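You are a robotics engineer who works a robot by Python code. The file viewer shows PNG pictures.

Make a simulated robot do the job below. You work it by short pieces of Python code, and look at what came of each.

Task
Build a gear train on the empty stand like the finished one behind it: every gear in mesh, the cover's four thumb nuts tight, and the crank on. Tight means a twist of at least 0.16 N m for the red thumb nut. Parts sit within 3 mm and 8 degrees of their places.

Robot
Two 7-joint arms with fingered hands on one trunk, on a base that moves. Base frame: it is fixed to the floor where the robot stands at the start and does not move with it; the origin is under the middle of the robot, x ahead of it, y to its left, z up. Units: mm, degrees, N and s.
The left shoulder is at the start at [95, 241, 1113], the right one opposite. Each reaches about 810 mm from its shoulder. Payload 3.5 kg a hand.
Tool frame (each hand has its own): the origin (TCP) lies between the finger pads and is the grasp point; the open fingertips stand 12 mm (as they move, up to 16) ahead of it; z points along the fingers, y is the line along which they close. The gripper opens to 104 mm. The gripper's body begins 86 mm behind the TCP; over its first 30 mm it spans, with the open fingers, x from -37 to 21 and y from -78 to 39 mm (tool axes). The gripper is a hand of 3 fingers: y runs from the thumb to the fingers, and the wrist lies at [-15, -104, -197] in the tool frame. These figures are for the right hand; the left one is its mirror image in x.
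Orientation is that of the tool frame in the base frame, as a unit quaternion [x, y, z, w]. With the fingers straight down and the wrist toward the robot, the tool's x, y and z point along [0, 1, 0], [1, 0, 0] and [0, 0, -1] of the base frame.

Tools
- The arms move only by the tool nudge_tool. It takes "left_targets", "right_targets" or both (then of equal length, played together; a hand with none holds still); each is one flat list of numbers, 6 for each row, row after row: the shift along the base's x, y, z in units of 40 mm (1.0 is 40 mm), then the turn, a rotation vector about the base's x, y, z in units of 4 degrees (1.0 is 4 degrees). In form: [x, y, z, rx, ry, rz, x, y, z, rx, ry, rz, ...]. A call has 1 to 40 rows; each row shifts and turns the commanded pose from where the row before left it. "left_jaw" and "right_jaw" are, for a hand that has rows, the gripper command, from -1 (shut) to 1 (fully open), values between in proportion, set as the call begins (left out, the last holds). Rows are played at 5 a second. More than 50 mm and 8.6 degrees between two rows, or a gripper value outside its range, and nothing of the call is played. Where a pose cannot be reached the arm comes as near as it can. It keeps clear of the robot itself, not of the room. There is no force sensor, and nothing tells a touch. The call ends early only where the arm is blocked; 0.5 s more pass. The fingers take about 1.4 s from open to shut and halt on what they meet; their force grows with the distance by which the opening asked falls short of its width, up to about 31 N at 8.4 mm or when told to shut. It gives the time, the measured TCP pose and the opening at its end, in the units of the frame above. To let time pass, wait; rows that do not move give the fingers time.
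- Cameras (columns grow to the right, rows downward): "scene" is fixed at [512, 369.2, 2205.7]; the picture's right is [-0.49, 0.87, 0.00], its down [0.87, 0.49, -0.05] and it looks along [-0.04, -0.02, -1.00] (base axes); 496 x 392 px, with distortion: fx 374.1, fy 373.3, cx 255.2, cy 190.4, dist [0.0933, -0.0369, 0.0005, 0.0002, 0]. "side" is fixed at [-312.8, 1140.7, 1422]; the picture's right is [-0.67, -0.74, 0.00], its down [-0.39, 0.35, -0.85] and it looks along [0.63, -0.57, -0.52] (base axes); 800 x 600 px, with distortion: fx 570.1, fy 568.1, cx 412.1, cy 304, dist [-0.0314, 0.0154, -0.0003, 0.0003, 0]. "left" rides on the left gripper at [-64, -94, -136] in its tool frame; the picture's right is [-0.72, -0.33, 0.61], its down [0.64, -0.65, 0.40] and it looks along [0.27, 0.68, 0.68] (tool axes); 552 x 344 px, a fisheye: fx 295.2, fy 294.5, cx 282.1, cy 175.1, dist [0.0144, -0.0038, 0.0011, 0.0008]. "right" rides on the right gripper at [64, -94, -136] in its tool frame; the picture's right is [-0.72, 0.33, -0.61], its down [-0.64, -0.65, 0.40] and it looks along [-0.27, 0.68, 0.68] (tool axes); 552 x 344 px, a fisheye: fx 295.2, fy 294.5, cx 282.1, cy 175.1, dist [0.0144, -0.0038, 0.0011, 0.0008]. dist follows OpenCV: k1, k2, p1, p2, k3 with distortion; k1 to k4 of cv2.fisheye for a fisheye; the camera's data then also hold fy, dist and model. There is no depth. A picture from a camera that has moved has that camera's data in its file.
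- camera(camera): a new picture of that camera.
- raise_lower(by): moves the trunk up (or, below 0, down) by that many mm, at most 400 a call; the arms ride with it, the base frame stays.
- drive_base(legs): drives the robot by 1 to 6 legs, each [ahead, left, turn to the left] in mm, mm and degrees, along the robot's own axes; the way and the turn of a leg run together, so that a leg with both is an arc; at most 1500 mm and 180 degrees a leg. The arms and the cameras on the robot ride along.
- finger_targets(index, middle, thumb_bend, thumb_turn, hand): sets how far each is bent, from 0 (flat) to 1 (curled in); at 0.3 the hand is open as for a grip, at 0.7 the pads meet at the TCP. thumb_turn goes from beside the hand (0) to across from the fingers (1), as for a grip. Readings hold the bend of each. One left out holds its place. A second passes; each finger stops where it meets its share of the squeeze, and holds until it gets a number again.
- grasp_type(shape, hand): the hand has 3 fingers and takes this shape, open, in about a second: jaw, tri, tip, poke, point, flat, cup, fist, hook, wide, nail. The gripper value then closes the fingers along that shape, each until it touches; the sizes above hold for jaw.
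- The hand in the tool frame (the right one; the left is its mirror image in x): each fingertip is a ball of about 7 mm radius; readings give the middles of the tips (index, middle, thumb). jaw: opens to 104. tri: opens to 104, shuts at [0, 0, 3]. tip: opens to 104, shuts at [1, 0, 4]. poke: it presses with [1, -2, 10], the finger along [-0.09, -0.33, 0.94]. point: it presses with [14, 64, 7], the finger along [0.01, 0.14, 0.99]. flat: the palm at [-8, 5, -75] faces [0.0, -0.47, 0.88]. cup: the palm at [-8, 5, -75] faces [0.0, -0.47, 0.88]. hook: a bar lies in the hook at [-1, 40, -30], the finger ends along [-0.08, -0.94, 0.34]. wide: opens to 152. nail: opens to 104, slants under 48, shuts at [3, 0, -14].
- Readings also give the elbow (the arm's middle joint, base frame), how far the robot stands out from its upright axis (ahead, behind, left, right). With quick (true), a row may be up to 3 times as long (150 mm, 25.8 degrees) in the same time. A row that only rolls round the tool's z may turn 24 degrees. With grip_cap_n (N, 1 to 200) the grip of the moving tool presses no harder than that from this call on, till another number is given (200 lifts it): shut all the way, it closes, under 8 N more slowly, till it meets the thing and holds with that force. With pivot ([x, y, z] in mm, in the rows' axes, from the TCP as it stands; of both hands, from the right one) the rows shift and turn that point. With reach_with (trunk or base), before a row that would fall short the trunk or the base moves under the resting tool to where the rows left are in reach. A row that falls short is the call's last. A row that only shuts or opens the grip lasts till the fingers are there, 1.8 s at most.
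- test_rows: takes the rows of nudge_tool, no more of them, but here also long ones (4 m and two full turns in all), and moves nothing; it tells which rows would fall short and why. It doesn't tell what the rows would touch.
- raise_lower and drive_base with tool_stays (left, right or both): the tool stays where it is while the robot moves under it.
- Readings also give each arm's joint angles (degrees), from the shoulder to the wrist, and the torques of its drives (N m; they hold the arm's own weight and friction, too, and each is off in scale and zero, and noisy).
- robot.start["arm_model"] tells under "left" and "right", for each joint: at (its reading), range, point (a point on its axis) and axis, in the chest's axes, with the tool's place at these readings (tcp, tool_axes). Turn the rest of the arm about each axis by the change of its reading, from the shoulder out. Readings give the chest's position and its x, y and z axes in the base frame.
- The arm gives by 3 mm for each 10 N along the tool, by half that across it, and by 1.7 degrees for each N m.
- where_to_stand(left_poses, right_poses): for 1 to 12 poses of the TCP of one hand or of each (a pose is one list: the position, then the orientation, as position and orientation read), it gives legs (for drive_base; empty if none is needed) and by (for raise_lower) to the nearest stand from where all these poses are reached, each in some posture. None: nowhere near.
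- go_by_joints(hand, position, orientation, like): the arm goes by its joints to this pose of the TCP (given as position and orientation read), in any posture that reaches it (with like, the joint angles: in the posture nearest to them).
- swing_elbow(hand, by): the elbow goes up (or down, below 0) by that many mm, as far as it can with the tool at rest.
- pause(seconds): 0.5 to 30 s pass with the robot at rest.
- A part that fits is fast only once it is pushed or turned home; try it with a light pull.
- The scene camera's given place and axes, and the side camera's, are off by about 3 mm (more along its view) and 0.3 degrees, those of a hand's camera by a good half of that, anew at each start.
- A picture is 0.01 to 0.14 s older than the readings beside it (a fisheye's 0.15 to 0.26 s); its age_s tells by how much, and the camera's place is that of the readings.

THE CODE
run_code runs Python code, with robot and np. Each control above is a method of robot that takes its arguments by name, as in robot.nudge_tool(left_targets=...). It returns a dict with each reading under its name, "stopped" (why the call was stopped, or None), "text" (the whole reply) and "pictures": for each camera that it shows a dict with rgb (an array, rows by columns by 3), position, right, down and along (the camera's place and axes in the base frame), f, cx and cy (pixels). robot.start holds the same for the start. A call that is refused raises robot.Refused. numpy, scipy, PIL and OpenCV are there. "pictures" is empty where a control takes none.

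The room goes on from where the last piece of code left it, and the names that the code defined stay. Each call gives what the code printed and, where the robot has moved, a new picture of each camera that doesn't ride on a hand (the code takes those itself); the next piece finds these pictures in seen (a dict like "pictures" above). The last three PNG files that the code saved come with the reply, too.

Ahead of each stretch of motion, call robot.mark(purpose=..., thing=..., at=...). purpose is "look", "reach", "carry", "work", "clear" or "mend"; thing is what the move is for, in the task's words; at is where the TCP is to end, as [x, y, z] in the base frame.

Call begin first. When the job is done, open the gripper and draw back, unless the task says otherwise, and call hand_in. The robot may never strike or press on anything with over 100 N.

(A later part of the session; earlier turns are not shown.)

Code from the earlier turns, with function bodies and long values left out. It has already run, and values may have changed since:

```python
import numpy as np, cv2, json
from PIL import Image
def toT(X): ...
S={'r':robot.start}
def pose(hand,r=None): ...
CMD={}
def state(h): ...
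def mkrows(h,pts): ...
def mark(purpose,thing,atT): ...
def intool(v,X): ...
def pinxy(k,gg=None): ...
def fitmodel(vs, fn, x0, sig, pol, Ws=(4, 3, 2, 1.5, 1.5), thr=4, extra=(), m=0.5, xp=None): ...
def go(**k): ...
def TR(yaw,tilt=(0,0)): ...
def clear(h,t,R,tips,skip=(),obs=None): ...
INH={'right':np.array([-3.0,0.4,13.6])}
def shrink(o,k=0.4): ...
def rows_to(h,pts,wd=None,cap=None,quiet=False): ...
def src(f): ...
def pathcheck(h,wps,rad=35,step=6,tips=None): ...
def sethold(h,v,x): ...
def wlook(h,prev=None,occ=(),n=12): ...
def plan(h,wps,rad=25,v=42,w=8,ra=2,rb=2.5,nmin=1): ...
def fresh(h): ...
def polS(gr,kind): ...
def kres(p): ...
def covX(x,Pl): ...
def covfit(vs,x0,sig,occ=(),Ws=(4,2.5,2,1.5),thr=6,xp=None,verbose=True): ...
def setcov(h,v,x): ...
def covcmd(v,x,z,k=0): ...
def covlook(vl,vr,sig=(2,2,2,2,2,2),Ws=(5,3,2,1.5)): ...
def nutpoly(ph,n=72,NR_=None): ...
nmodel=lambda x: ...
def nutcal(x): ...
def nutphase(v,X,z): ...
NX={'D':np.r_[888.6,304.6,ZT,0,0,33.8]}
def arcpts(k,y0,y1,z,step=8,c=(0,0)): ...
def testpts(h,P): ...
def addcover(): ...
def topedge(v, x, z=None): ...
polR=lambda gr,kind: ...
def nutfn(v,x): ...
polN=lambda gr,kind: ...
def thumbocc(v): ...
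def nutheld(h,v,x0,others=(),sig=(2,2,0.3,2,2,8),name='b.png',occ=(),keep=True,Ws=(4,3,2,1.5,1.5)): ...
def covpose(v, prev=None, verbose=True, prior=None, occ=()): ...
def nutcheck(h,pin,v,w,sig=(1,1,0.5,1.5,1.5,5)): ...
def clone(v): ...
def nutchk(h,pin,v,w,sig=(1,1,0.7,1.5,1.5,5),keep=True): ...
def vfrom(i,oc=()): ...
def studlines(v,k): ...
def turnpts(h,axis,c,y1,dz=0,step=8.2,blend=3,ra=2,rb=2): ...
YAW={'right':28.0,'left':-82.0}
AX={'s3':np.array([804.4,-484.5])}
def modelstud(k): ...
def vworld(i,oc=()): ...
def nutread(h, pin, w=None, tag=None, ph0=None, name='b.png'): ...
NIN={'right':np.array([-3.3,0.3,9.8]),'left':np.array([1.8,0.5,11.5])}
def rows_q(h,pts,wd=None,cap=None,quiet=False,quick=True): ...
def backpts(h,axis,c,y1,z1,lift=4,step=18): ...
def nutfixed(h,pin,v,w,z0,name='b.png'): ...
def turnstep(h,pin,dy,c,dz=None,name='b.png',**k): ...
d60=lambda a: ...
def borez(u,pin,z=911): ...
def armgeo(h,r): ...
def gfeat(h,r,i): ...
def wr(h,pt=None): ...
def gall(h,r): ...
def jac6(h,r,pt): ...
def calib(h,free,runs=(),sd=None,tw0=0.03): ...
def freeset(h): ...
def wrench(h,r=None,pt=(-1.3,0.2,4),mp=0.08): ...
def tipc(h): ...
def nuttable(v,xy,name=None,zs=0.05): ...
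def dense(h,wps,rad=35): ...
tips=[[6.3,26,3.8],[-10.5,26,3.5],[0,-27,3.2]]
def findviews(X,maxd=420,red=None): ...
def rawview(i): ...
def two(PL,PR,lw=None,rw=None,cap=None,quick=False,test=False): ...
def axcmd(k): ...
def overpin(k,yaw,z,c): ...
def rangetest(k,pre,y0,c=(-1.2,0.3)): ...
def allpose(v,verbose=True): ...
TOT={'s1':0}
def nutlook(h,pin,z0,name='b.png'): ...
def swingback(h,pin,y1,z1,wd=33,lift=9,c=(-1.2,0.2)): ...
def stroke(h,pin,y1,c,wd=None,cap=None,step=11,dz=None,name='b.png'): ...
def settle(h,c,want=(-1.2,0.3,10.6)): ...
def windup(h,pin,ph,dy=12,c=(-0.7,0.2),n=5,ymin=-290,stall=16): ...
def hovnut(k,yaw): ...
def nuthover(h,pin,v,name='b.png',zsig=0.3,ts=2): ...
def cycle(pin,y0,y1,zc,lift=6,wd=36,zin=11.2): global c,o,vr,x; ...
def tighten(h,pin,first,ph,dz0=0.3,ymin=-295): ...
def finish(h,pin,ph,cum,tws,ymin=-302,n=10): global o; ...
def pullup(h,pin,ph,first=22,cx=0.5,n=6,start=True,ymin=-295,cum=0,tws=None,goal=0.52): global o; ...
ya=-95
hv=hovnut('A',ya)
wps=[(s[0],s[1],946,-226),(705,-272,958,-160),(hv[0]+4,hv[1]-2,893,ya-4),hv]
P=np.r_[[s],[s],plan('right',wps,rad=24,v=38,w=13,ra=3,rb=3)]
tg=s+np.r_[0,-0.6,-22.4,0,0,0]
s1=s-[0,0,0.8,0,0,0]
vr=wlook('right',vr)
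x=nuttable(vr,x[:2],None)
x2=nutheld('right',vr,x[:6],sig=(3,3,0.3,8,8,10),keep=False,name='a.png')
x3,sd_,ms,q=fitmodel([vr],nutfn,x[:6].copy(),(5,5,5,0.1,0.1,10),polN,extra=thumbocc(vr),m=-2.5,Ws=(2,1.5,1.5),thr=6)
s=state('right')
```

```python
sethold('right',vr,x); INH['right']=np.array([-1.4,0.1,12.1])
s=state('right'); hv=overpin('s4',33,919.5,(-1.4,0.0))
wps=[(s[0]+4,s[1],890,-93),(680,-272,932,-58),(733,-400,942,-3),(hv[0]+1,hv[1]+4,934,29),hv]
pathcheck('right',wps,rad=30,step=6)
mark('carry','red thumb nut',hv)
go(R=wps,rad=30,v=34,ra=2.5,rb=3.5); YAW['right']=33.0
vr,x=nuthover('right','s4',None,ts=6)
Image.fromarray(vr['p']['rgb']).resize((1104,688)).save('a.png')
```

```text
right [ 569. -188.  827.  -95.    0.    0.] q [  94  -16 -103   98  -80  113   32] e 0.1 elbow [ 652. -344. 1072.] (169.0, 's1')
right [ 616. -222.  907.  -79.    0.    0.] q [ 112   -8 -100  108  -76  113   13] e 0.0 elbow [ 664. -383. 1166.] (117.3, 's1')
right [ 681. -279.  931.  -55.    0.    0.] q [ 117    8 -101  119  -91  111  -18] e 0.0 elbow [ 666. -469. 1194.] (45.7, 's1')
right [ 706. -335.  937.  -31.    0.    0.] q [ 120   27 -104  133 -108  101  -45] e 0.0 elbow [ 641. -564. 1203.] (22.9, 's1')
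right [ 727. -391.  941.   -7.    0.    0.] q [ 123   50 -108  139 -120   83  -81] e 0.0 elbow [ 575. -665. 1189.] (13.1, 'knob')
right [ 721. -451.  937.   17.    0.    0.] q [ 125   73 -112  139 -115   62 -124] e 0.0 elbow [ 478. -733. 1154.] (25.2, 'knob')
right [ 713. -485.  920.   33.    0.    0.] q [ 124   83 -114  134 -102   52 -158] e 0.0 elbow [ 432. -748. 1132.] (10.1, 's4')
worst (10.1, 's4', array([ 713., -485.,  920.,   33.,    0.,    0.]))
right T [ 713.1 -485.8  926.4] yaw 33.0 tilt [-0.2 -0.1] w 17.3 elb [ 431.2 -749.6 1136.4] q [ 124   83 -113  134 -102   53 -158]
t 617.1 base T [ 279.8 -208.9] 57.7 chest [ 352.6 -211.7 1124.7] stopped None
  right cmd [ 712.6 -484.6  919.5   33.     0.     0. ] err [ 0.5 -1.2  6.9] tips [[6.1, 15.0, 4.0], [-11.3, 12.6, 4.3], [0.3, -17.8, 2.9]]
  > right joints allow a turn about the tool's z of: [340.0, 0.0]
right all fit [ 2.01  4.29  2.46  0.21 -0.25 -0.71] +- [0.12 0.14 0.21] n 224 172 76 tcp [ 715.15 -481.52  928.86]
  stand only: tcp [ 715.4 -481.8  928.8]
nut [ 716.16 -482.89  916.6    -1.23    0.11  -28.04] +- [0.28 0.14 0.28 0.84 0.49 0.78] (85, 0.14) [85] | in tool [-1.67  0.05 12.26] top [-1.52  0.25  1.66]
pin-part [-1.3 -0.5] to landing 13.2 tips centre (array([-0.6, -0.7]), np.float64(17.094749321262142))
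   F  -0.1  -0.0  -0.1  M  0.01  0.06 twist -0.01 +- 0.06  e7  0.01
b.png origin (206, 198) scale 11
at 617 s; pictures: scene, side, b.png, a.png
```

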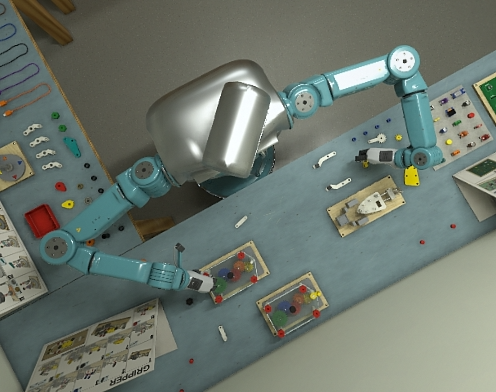

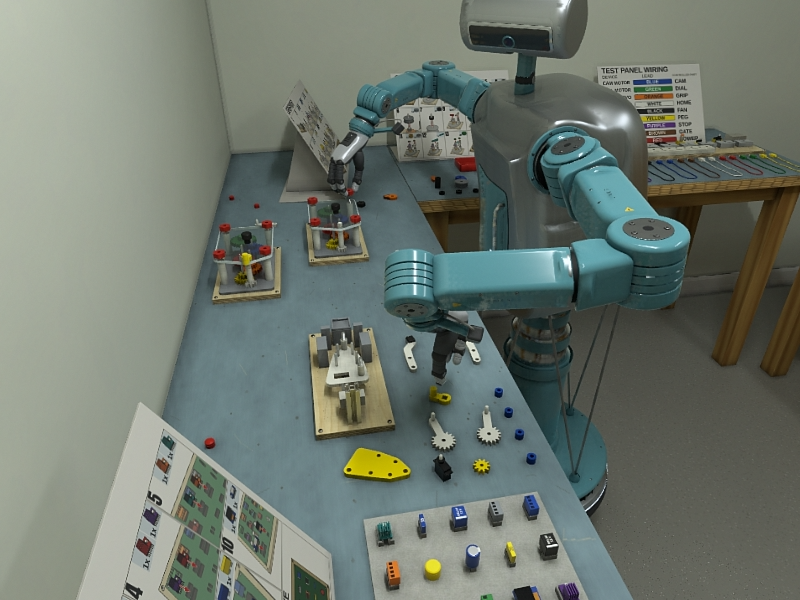

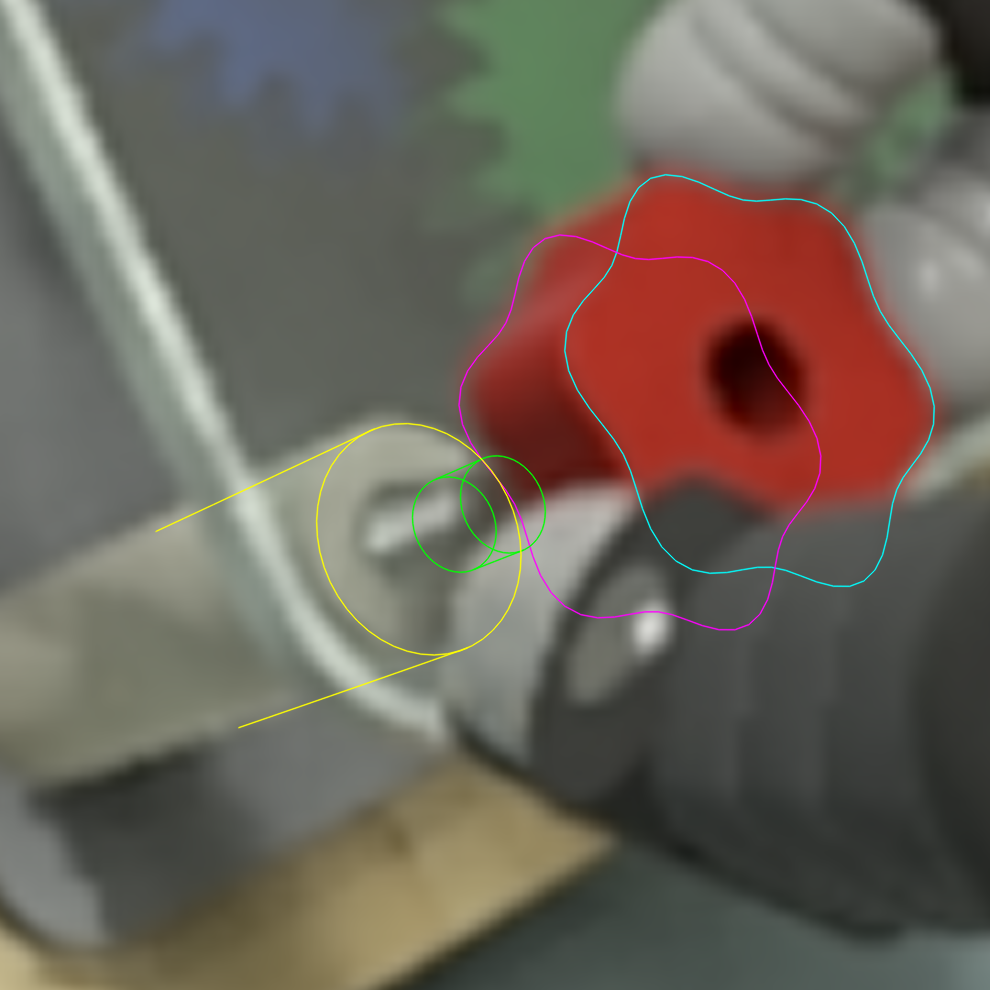

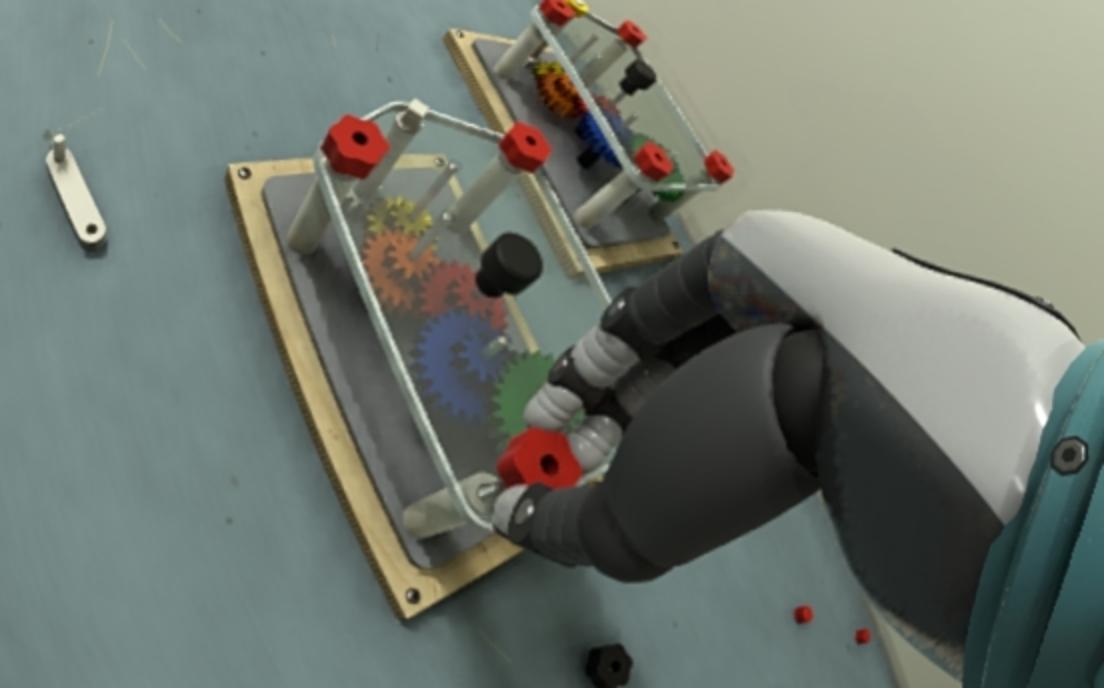

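```python
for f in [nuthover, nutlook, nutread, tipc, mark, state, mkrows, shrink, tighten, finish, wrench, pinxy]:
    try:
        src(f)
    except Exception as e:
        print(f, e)
vr,x=nuthover('right','s4',vr)
print(x, axcmd('s4'), pinxy('s4'), state('right'))
```

```text
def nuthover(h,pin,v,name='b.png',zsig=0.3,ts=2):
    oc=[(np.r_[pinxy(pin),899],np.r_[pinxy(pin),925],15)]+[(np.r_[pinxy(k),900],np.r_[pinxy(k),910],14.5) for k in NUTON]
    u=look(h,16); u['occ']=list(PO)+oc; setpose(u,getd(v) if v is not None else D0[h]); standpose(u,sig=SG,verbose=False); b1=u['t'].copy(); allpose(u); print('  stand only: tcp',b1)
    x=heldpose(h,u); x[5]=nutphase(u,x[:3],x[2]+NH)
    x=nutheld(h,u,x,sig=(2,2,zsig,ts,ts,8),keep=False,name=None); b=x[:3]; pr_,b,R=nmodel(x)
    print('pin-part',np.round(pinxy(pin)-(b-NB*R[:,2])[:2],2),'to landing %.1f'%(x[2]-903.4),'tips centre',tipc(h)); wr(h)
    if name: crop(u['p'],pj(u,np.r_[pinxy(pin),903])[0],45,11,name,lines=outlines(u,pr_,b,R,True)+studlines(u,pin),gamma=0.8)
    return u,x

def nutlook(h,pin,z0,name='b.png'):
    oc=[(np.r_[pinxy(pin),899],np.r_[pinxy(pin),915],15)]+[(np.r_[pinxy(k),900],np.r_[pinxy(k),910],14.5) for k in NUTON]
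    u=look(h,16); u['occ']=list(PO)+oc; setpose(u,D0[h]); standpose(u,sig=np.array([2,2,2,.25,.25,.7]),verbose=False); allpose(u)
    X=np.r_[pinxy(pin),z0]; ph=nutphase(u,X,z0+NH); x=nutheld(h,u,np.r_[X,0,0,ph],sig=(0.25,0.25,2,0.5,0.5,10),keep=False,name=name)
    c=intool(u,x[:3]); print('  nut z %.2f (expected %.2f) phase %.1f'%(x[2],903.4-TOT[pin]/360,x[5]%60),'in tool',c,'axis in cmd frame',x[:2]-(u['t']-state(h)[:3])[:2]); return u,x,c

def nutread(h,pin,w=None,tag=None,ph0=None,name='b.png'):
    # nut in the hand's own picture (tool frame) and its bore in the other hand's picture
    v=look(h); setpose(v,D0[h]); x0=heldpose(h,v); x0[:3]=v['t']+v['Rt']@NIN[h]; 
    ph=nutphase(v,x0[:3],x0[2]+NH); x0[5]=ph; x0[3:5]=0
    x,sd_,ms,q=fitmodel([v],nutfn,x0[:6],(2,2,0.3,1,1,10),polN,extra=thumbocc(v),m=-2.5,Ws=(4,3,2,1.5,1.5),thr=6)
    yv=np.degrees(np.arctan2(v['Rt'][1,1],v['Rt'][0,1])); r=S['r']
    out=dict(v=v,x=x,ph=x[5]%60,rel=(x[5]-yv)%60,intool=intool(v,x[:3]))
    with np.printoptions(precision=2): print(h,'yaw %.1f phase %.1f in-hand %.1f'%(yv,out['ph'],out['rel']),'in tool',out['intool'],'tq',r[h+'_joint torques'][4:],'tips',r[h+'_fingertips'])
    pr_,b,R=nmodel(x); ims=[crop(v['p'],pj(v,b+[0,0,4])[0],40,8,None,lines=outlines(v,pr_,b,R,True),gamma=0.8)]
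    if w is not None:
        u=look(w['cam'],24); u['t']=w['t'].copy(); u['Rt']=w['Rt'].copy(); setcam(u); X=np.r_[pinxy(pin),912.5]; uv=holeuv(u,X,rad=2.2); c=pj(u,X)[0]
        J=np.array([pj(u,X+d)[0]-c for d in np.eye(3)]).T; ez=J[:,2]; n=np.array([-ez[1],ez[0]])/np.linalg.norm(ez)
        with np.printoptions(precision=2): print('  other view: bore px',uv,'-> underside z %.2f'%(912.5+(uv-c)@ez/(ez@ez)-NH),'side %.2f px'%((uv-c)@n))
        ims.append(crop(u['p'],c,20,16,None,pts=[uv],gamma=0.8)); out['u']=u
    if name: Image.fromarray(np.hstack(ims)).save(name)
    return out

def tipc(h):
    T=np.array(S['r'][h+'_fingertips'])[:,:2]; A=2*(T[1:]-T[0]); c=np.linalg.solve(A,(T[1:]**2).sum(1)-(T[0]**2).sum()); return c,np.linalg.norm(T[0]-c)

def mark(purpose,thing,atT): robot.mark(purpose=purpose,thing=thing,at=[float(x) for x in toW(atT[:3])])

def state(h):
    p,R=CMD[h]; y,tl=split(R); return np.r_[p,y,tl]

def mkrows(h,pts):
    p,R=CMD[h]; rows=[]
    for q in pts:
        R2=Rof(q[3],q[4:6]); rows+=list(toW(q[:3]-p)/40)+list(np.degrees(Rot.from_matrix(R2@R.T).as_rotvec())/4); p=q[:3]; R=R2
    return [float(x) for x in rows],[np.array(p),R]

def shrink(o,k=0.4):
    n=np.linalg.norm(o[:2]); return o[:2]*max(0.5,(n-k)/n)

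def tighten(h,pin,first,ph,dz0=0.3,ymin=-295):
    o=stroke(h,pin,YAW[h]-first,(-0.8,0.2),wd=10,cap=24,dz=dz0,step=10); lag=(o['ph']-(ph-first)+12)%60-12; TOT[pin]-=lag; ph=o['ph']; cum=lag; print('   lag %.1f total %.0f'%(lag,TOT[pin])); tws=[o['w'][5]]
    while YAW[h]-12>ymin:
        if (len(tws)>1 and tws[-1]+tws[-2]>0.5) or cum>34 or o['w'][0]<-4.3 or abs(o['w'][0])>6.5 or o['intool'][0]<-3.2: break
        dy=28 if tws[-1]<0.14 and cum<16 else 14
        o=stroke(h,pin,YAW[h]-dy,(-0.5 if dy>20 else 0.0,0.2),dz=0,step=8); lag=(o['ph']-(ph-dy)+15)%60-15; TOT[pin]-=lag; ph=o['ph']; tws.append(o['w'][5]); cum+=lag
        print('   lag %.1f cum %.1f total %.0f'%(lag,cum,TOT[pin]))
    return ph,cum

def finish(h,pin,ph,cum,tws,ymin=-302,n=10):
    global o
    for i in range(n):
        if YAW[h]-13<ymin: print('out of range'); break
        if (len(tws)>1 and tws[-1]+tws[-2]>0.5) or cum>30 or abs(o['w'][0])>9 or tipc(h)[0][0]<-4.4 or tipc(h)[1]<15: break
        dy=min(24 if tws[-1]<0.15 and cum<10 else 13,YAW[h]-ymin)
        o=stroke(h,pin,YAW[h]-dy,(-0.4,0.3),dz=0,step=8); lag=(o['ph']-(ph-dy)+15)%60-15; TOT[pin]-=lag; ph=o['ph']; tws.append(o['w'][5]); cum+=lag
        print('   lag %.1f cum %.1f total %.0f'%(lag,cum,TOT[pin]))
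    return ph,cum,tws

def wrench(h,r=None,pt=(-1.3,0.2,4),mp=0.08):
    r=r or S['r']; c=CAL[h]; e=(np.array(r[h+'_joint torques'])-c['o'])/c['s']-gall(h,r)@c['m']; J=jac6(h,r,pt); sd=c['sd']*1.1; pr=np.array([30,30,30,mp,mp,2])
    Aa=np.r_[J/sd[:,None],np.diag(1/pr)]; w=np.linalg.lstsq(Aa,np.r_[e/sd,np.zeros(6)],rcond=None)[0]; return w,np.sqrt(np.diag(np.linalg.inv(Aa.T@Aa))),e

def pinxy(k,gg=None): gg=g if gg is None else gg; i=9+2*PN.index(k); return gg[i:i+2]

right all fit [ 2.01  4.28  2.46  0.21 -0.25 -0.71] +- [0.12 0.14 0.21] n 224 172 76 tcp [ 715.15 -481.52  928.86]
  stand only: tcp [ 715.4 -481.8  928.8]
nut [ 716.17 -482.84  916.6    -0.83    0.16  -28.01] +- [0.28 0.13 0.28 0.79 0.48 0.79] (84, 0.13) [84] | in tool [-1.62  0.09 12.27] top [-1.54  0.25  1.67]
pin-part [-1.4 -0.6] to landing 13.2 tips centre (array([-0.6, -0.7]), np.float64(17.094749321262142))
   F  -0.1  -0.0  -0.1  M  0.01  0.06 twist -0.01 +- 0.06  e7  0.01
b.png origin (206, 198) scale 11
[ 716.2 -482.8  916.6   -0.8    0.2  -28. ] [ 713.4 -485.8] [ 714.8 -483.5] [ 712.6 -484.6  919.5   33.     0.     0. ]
at 617 s; pictures: b.png
```

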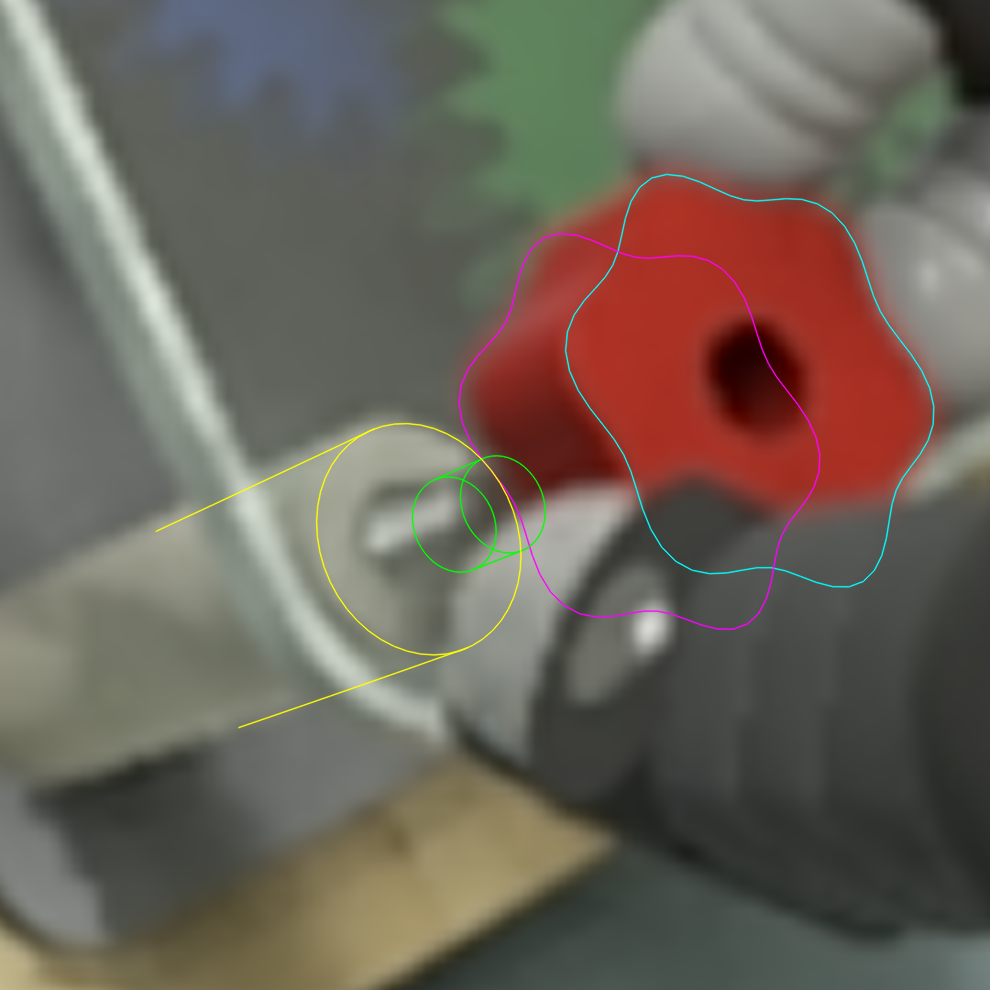

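```python
s=state('right'); s[3]=YAW['right']
e=s+np.array([-1.2,-0.5,-8,0,0,0])
mark('carry','red thumb nut',np.r_[e[:2],e[2]-6])
rows_to('right',[s+(e-s)*f for f in (0.3,0.7,0.93,1.0)],quiet=True)
vr,x=nuthover('right','s4',vr)
```

```text
right all fit [ 2.11  2.24 -0.78  0.04 -0.1  -0.02] +- [0.12 0.13 0.2 ] n 218 170 74 tcp [ 713.57 -483.32  918.02]
  stand only: tcp [ 713.8 -483.5  918. ]
nut [ 714.63 -484.71  905.72   -1.16    0.13  -28.05] +- [0.28 0.14 0.28 0.78 0.49 0.77] (88, 0.15) [88] | in tool [-1.69  0.12 12.32] top [-1.57  0.28  1.72]
pin-part [0.2 1.3] to landing 2.3 tips centre (array([-0.6, -0.7]), np.float64(17.094749321262142))
   F   0.7   0.5   0.4  M -0.01 -0.07 twist  0.08 +- 0.06  e7  0.06
b.png origin (216, 191) scale 11
at 618 s; pictures: scene, side, b.png
```

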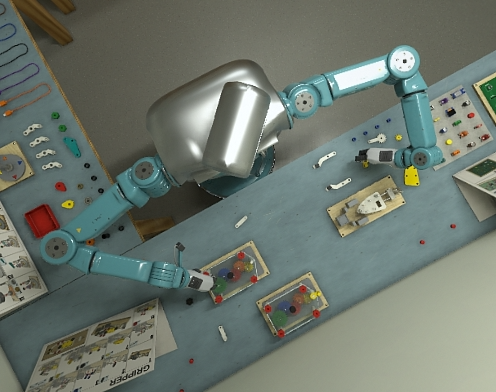

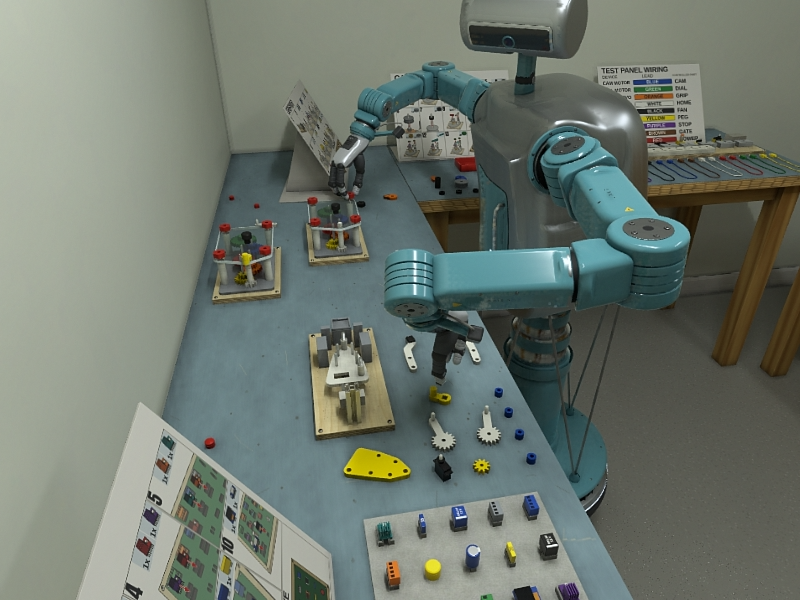

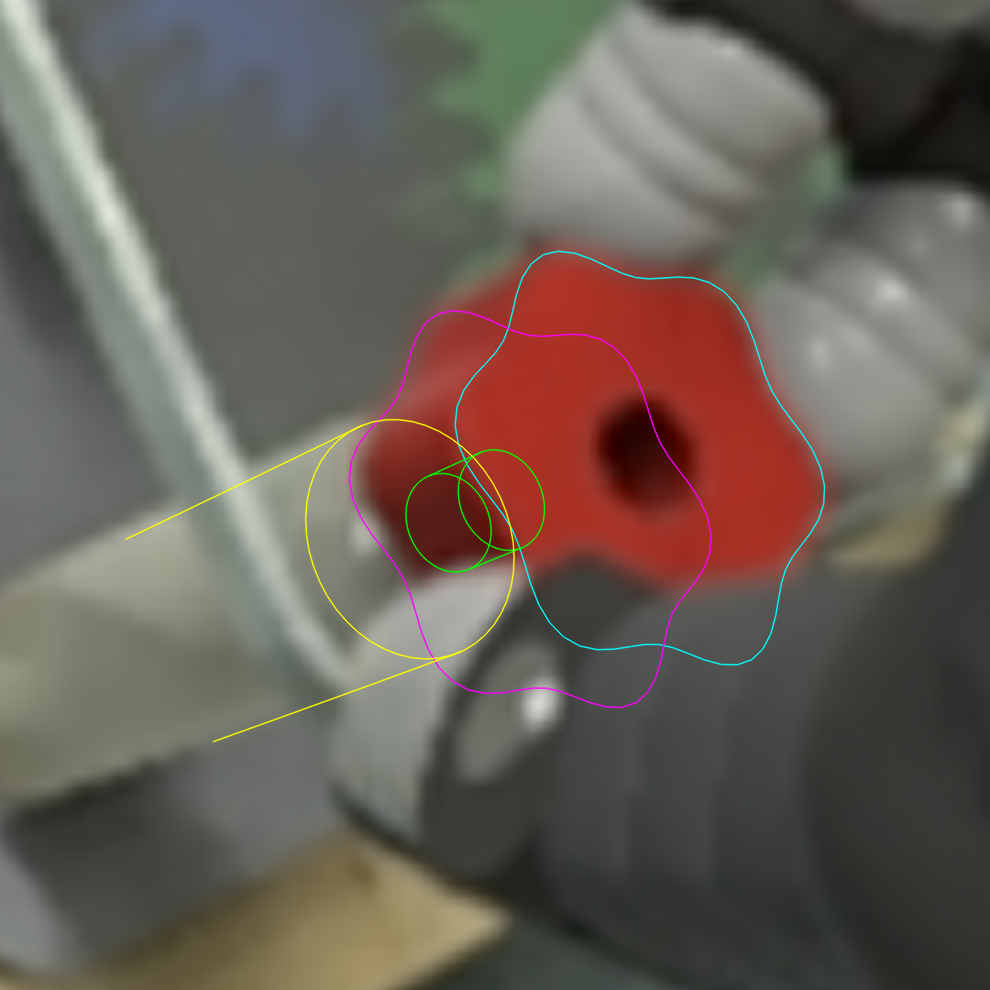

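```python
s=state('right'); s[3]=YAW['right']
P=[s+np.array([0.15,1.0,-0.3,0,0,0]),s+np.array([0.15,1.0,-1.6,0,0,0]),s+np.array([0.15,1.0,-3.2,0,0,0]),s+np.array([0.15,1.0,-4.0,0,0,0])]
rows_to('right',P,quiet=True)
vr,x=nuthover('right','s4',vr,zsig=0.5)
print(state('right'), overpin('s4',33,907,(-1.6,0.1)))
```

```text
right all fit [ 2.68  1.75  0.3   0.08 -0.05 -0.02] +- [0.12 0.13 0.2 ] n 217 173 73 tcp [ 714.23 -482.11  914.9 ]
  stand only: tcp [ 714.4 -482.3  914.9]
nut [ 715.52 -483.52  902.29   -0.75    0.29  -28.04] +- [0.4  0.14 0.41 0.77 0.5  0.78] (84, 0.13) [84] | in tool [-1.82  0.29 12.62] top [-1.79  0.42  2.02]
pin-part [-0.7  0.1] to landing -1.1 tips centre (array([-0.6, -0.7]), np.float64(17.094749321262142))
   F   0.4  -0.5   1.0  M  0.00  0.04 twist -0.04 +- 0.06  e7 -0.01
b.png origin (219, 192) scale 11
[ 711.6 -484.1  907.5   33.     0.     0. ] [ 712.5 -484.5  907.    33.     0.     0. ]
at 619 s; pictures: scene, side, b.png
```

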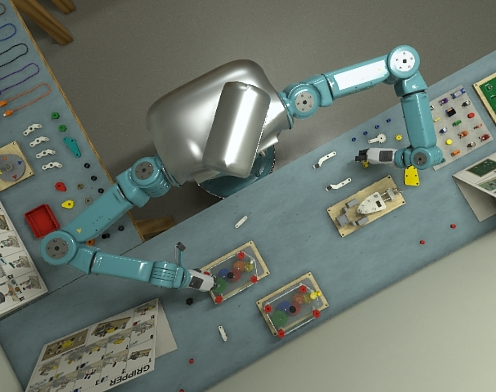

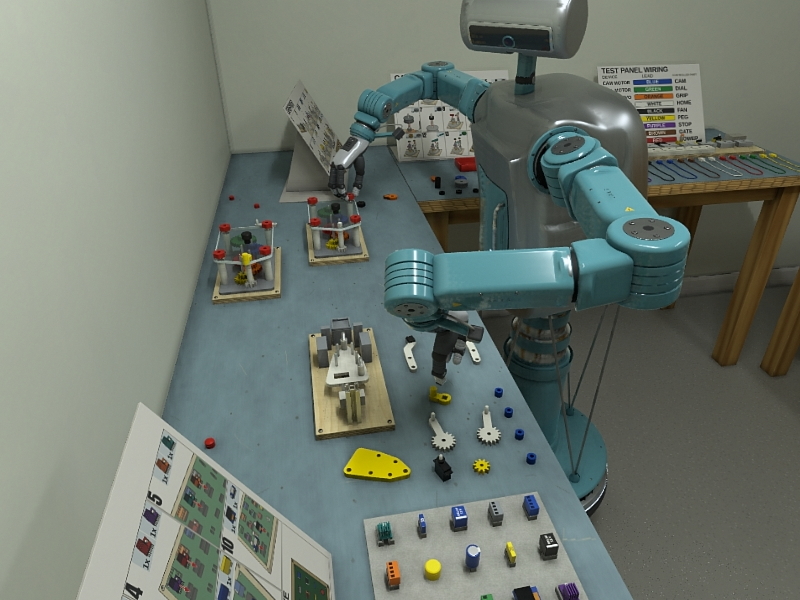

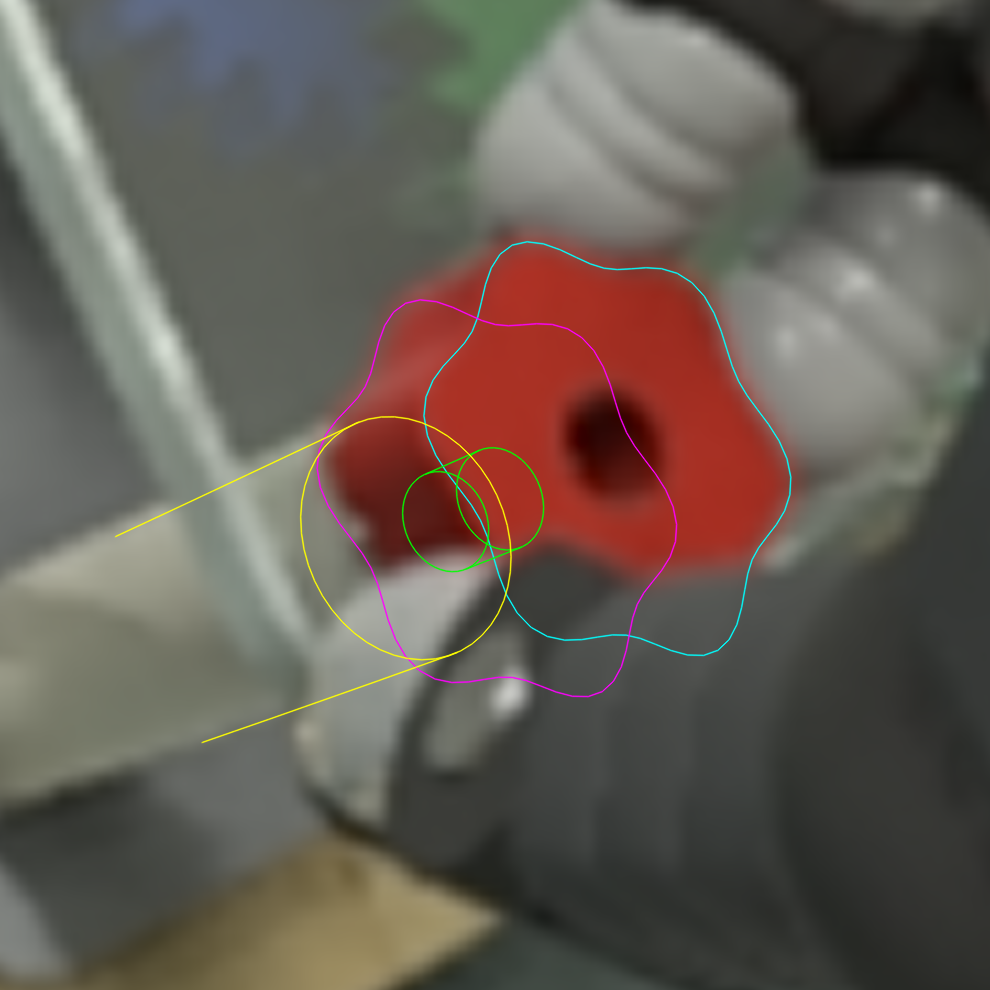

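```python
AX['s4']=np.array([713.1,-485.7]); TOT['s4']=0; NIN['right']=np.array([-1.6,0.1,11.8])
h='right'; pin='s4'
s=state(h); s[3]=YAW[h]
P=turnpts(h,AX[pin],(-1.6,0.1),-304,dz=-0.6,step=11,ra=2.5,rb=2.5,blend=8)
P[:,2]-=np.clip((np.arange(len(P))+1)/2,0,1)*0.9
mark('work','red thumb nut',P[-1]); print(len(P))
rows_q(h,P,cap=12,quiet=True); YAW[h]=-304; TOT[pin]+=337
print(S['r']['stopped'],'t',S['r']['time'],'cmd',state(h)[:3],'err',toT(pose(h)[0])-CMD[h][0],'w',S['r'][h+'_grip_width'],'q',np.round(S['r'][h+'_joint angles']).astype(int),'tips centre',tipc(h))
o=nutread(h,pin,None,name='a.png'); wr(h)
vr,x=nuthover('right','s4',None,zsig=1.0)
```

```text
33
None t 626.0 cmd [ 711.7 -484.9  906. ] err [1.  0.3 7. ] w 15.7 q [ 131   81 -123  125  -78   48  162] tips centre (array([-0.7,  0. ]), np.float64(16.43279810013853))
right yaw 56.1 phase 52.6 in-hand 56.4 in tool [-1.57  0.58 11.96] tq [0.15, -0.44, 0.07] tips [[6.1, 15.0, 4.0], [-11.3, 12.6, 4.3], [1.8, -16.2, 3.8]]
   F   0.6  -0.0   0.6  M  0.00 -0.04 twist  0.06 +- 0.06  e7  0.05
right all fit [ 1.19  2.27 -0.11  0.11 -0.12  0.89] +- [0.17 0.14 0.29] n 224 63 53 tcp [ 713.89 -482.27  912.89]
  stand only: tcp [ 713.9 -482.2  913.1]
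nut [ 716.47 -482.2   899.93    0.22   -0.18   -6.7 ] +- [0.56 0.29 0.64 0.84 0.61 0.83] (77, 0.21) [77] | in tool [-2.1   1.38 12.97] top [-2.11  1.4   2.37]
pin-part [-1.7 -1.3] to landing -3.5 tips centre (array([-0.7,  0. ]), np.float64(16.43279810013853))
   F   0.6  -0.0   0.6  M  0.00 -0.04 twist  0.06 +- 0.06  e7  0.05
b.png origin (221, 191) scale 11
at 626 s; pictures: scene, side, a.png, b.png
```

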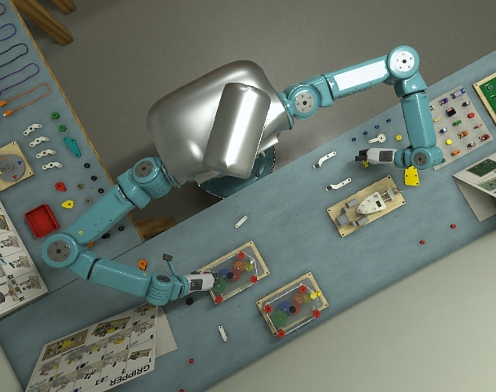

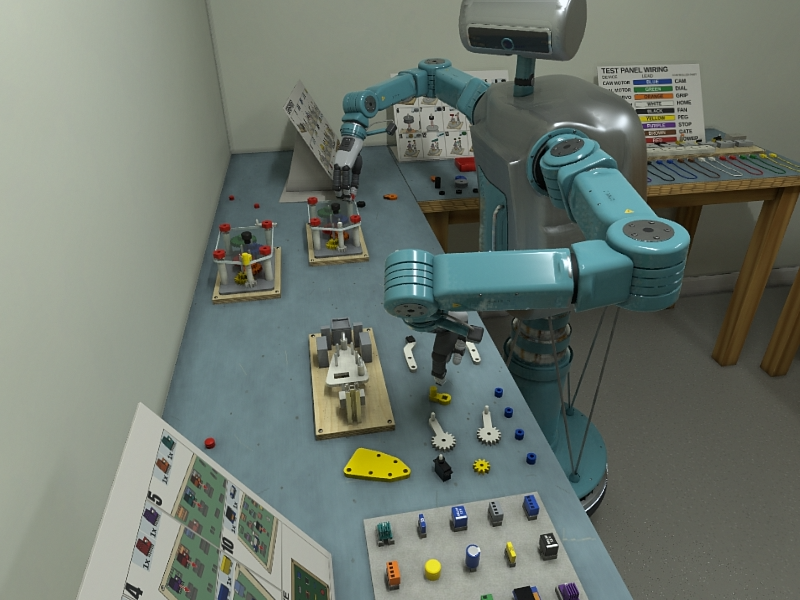

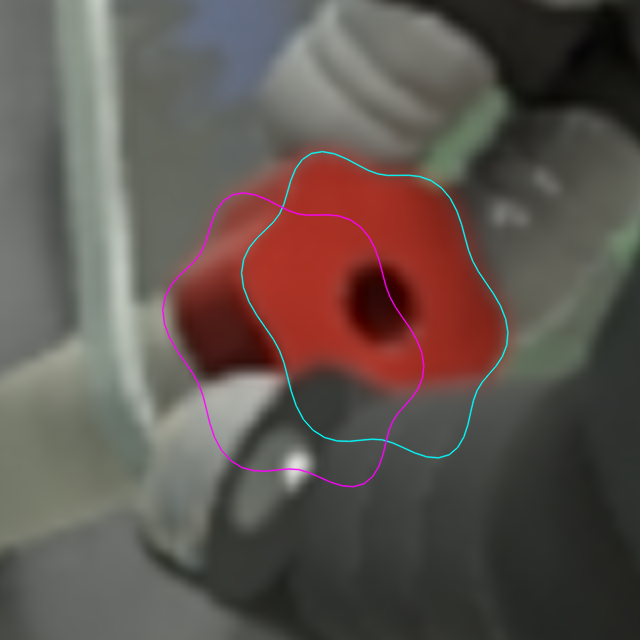

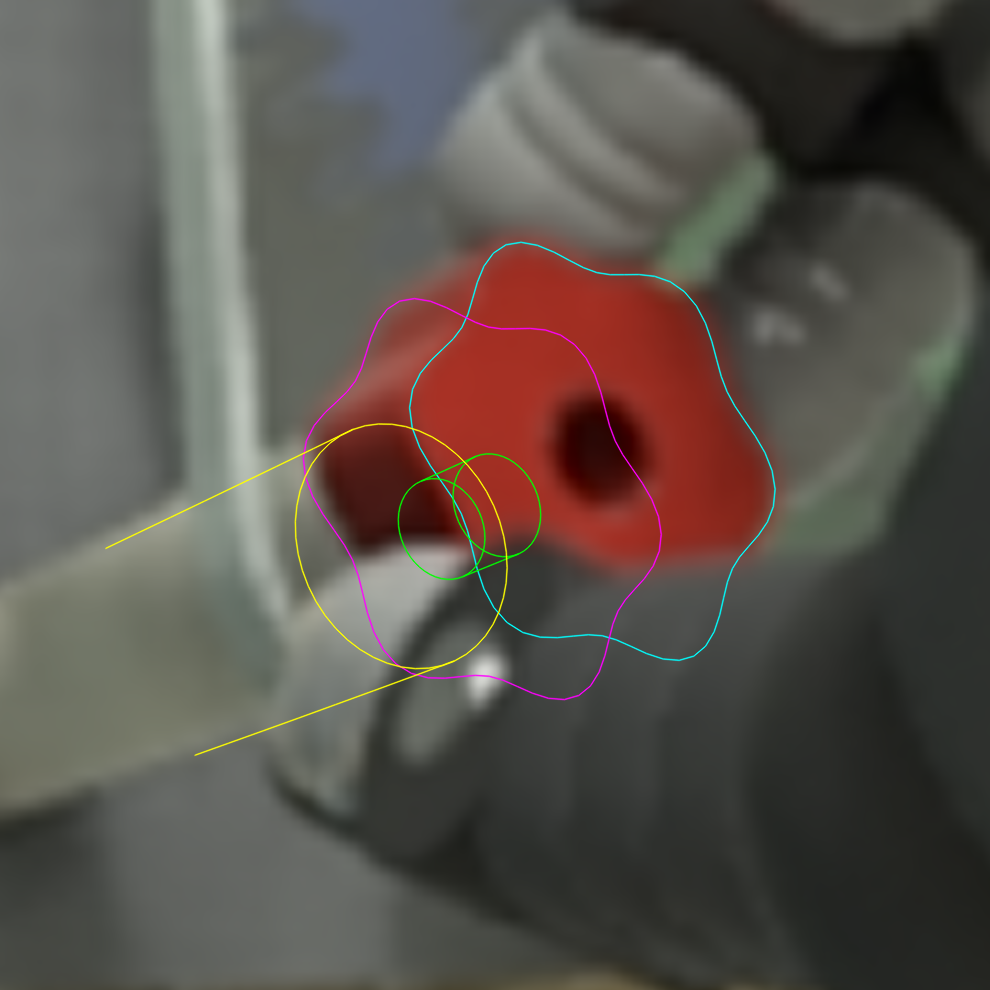

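```python
vr,x,c=nutlook('right','s4',902.5)
```

```text
right all fit [ 1.19  2.26 -0.13  0.11 -0.12  0.89] +- [0.17 0.14 0.3 ] n 224 63 53 tcp [ 713.89 -482.29  912.87]
nut [ 714.82 -483.1   901.95   -0.28    0.3    -6.46] +- [0.22 0.13 0.27 0.42 0.34 0.8 ] (82, 0.23) [82] | in tool [-1.2  -0.25 10.92] top [-1.24 -0.1   0.33]
  nut z 901.95 (expected 902.46) phase 53.5 in tool [-1.2 -0.2 10.9] axis in cmd frame [ 712.6 -485.7]
at 626 s; pictures: b.png
```

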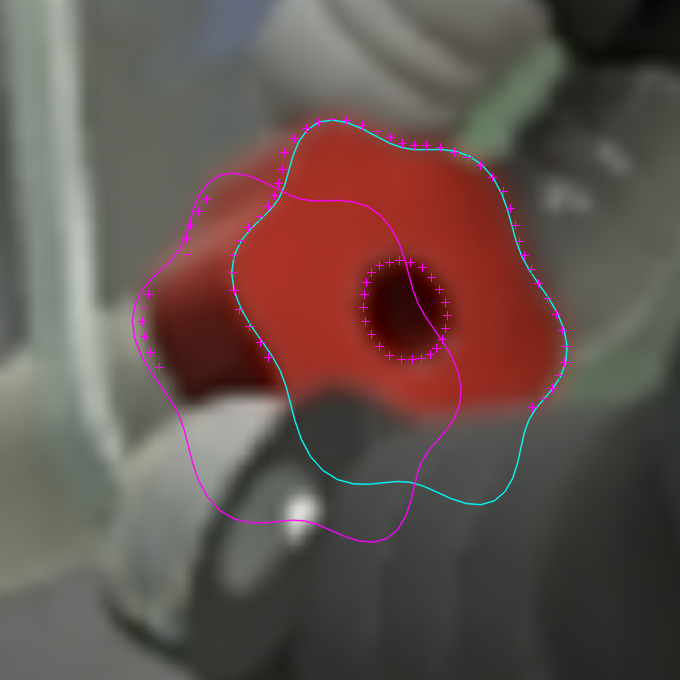

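```python
AX['s4']=np.array([712.8,-485.6])
cycle('s4',34,-304,906.6)
```

```text
t 631.9 cmd [ 712.  -484.7  906.6] err [1.2 0.1 6.2] q [ 131   82 -123  134 -103   49 -159]
   F  -0.2   0.3   0.1  M  0.00  0.07 twist -0.05 +- 0.06  e7 -0.02
right all fit [ 1.36  2.84  0.88  0.1  -0.17 -2.09] +- [0.12 0.14 0.21] n 211 183 73 tcp [ 714.47 -481.8   913.68]
nut [ 715.05 -483.41  901.91   -0.04    0.07   -8.09] +- [0.23 0.08 0.26 0.4  0.31 0.65] (110, 0.22) [110] | in tool [-1.67 -0.41 11.77] top [-1.68 -0.35  1.17]
  nut z 901.91 (expected 902.46) phase 51.9 in tool [-1.7 -0.4 11.8] axis in cmd frame [ 712.5 -486.3]
t 639.7 cmd [ 711.6 -485.   906.2] yaw -304 err [ 0.  -0.1  7.4] w 16.5 q [ 133   80 -126  125  -78   48  162] tips centre (array([-1.9,  0.1]), np.float64(16.319103069715567))
right yaw 56.0 phase 22.3 in-hand 26.3 in tool [-2.2   0.53 11.37] tq [0.01, -1.59, 0.04] tips [[6.8, 13.9, 3.2], [-10.7, 13.9, 2.8], [-0.2, -16.1, 3.2]]
   F  -1.5   4.0  -1.5  M  0.00 -0.04 twist  0.05 +- 0.06  e7  0.02
lag 8.4 total 667
at 640 s; pictures: scene, side, b.png, a.png
```

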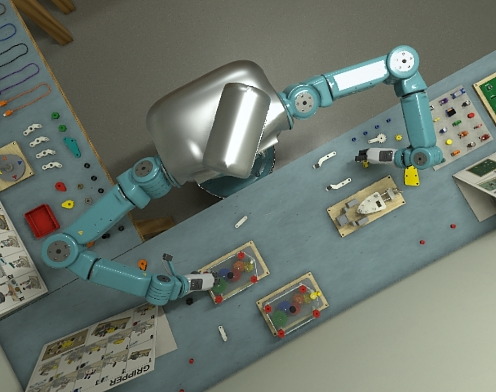

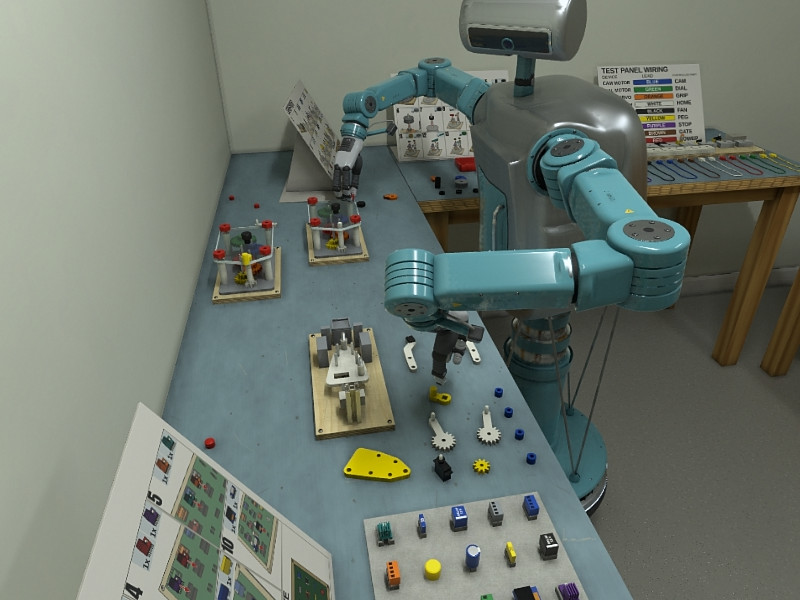

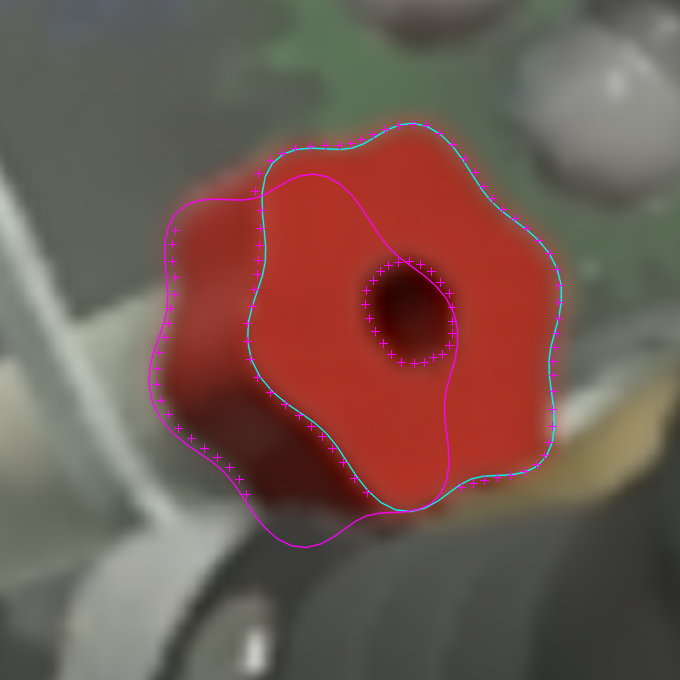

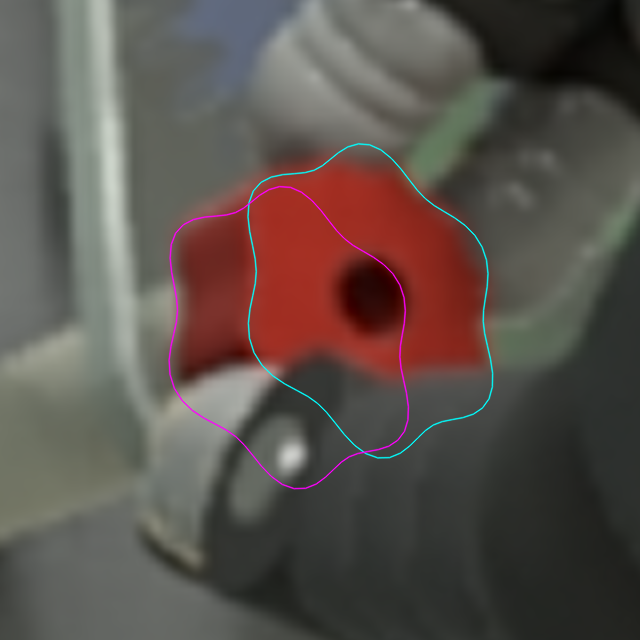

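```python
AX['s4']=np.array([712.6,-486.0])
cycle('s4',34,-304,905.5)
```

```text
t 645.8 cmd [ 711.8 -485.1  905.5] err [ 1.2 -0.7  6.7] q [ 130   83 -122  134 -103   49 -159]
   F  -0.0   0.8   0.7  M  0.02 -0.01 twist  0.05 +- 0.06  e7  0.04
right all fit [ 1.88  2.93  0.9   0.15 -0.08  0.03] +- [0.12 0.13 0.2 ] n 216 162 73 tcp [ 714.8 -482.9  913.1]
nut [ 715.06 -483.29  900.96   -0.05    0.17   20.32] +- [0.22 0.07 0.25 0.37 0.3  0.61] (117, 0.16) [117] | in tool [-0.41 -0.08 12.14] top [-0.47  0.02  1.54]
  nut z 900.96 (expected 901.55) phase 20.3 in tool [-0.4 -0.1 12.1] axis in cmd frame [ 712.  -485.5]
t 653.6 cmd [ 711.4 -485.4  905.1] yaw -304 err [-0.2 -1.1  6.6] w 18.4 q [ 132   80 -125  125  -78   48  162] tips centre (array([-0.9, -0.1]), np.float64(17.248979261765143))
right yaw 56.3 phase 54.3 in-hand 58.0 in tool [-0.79  0.32 11.51] tq [0.01, -0.67, 0.0] tips [[7.1, 15.2, 4.1], [-11.2, 13.8, 3.1], [-0.3, -17.3, 1.5]]
   F  -0.4  -0.2  -1.4  M  0.00 -0.04 twist  0.00 +- 0.06  e7 -0.02
lag 12.0 total 993
at 654 s; pictures: scene, side, b.png, a.png
```

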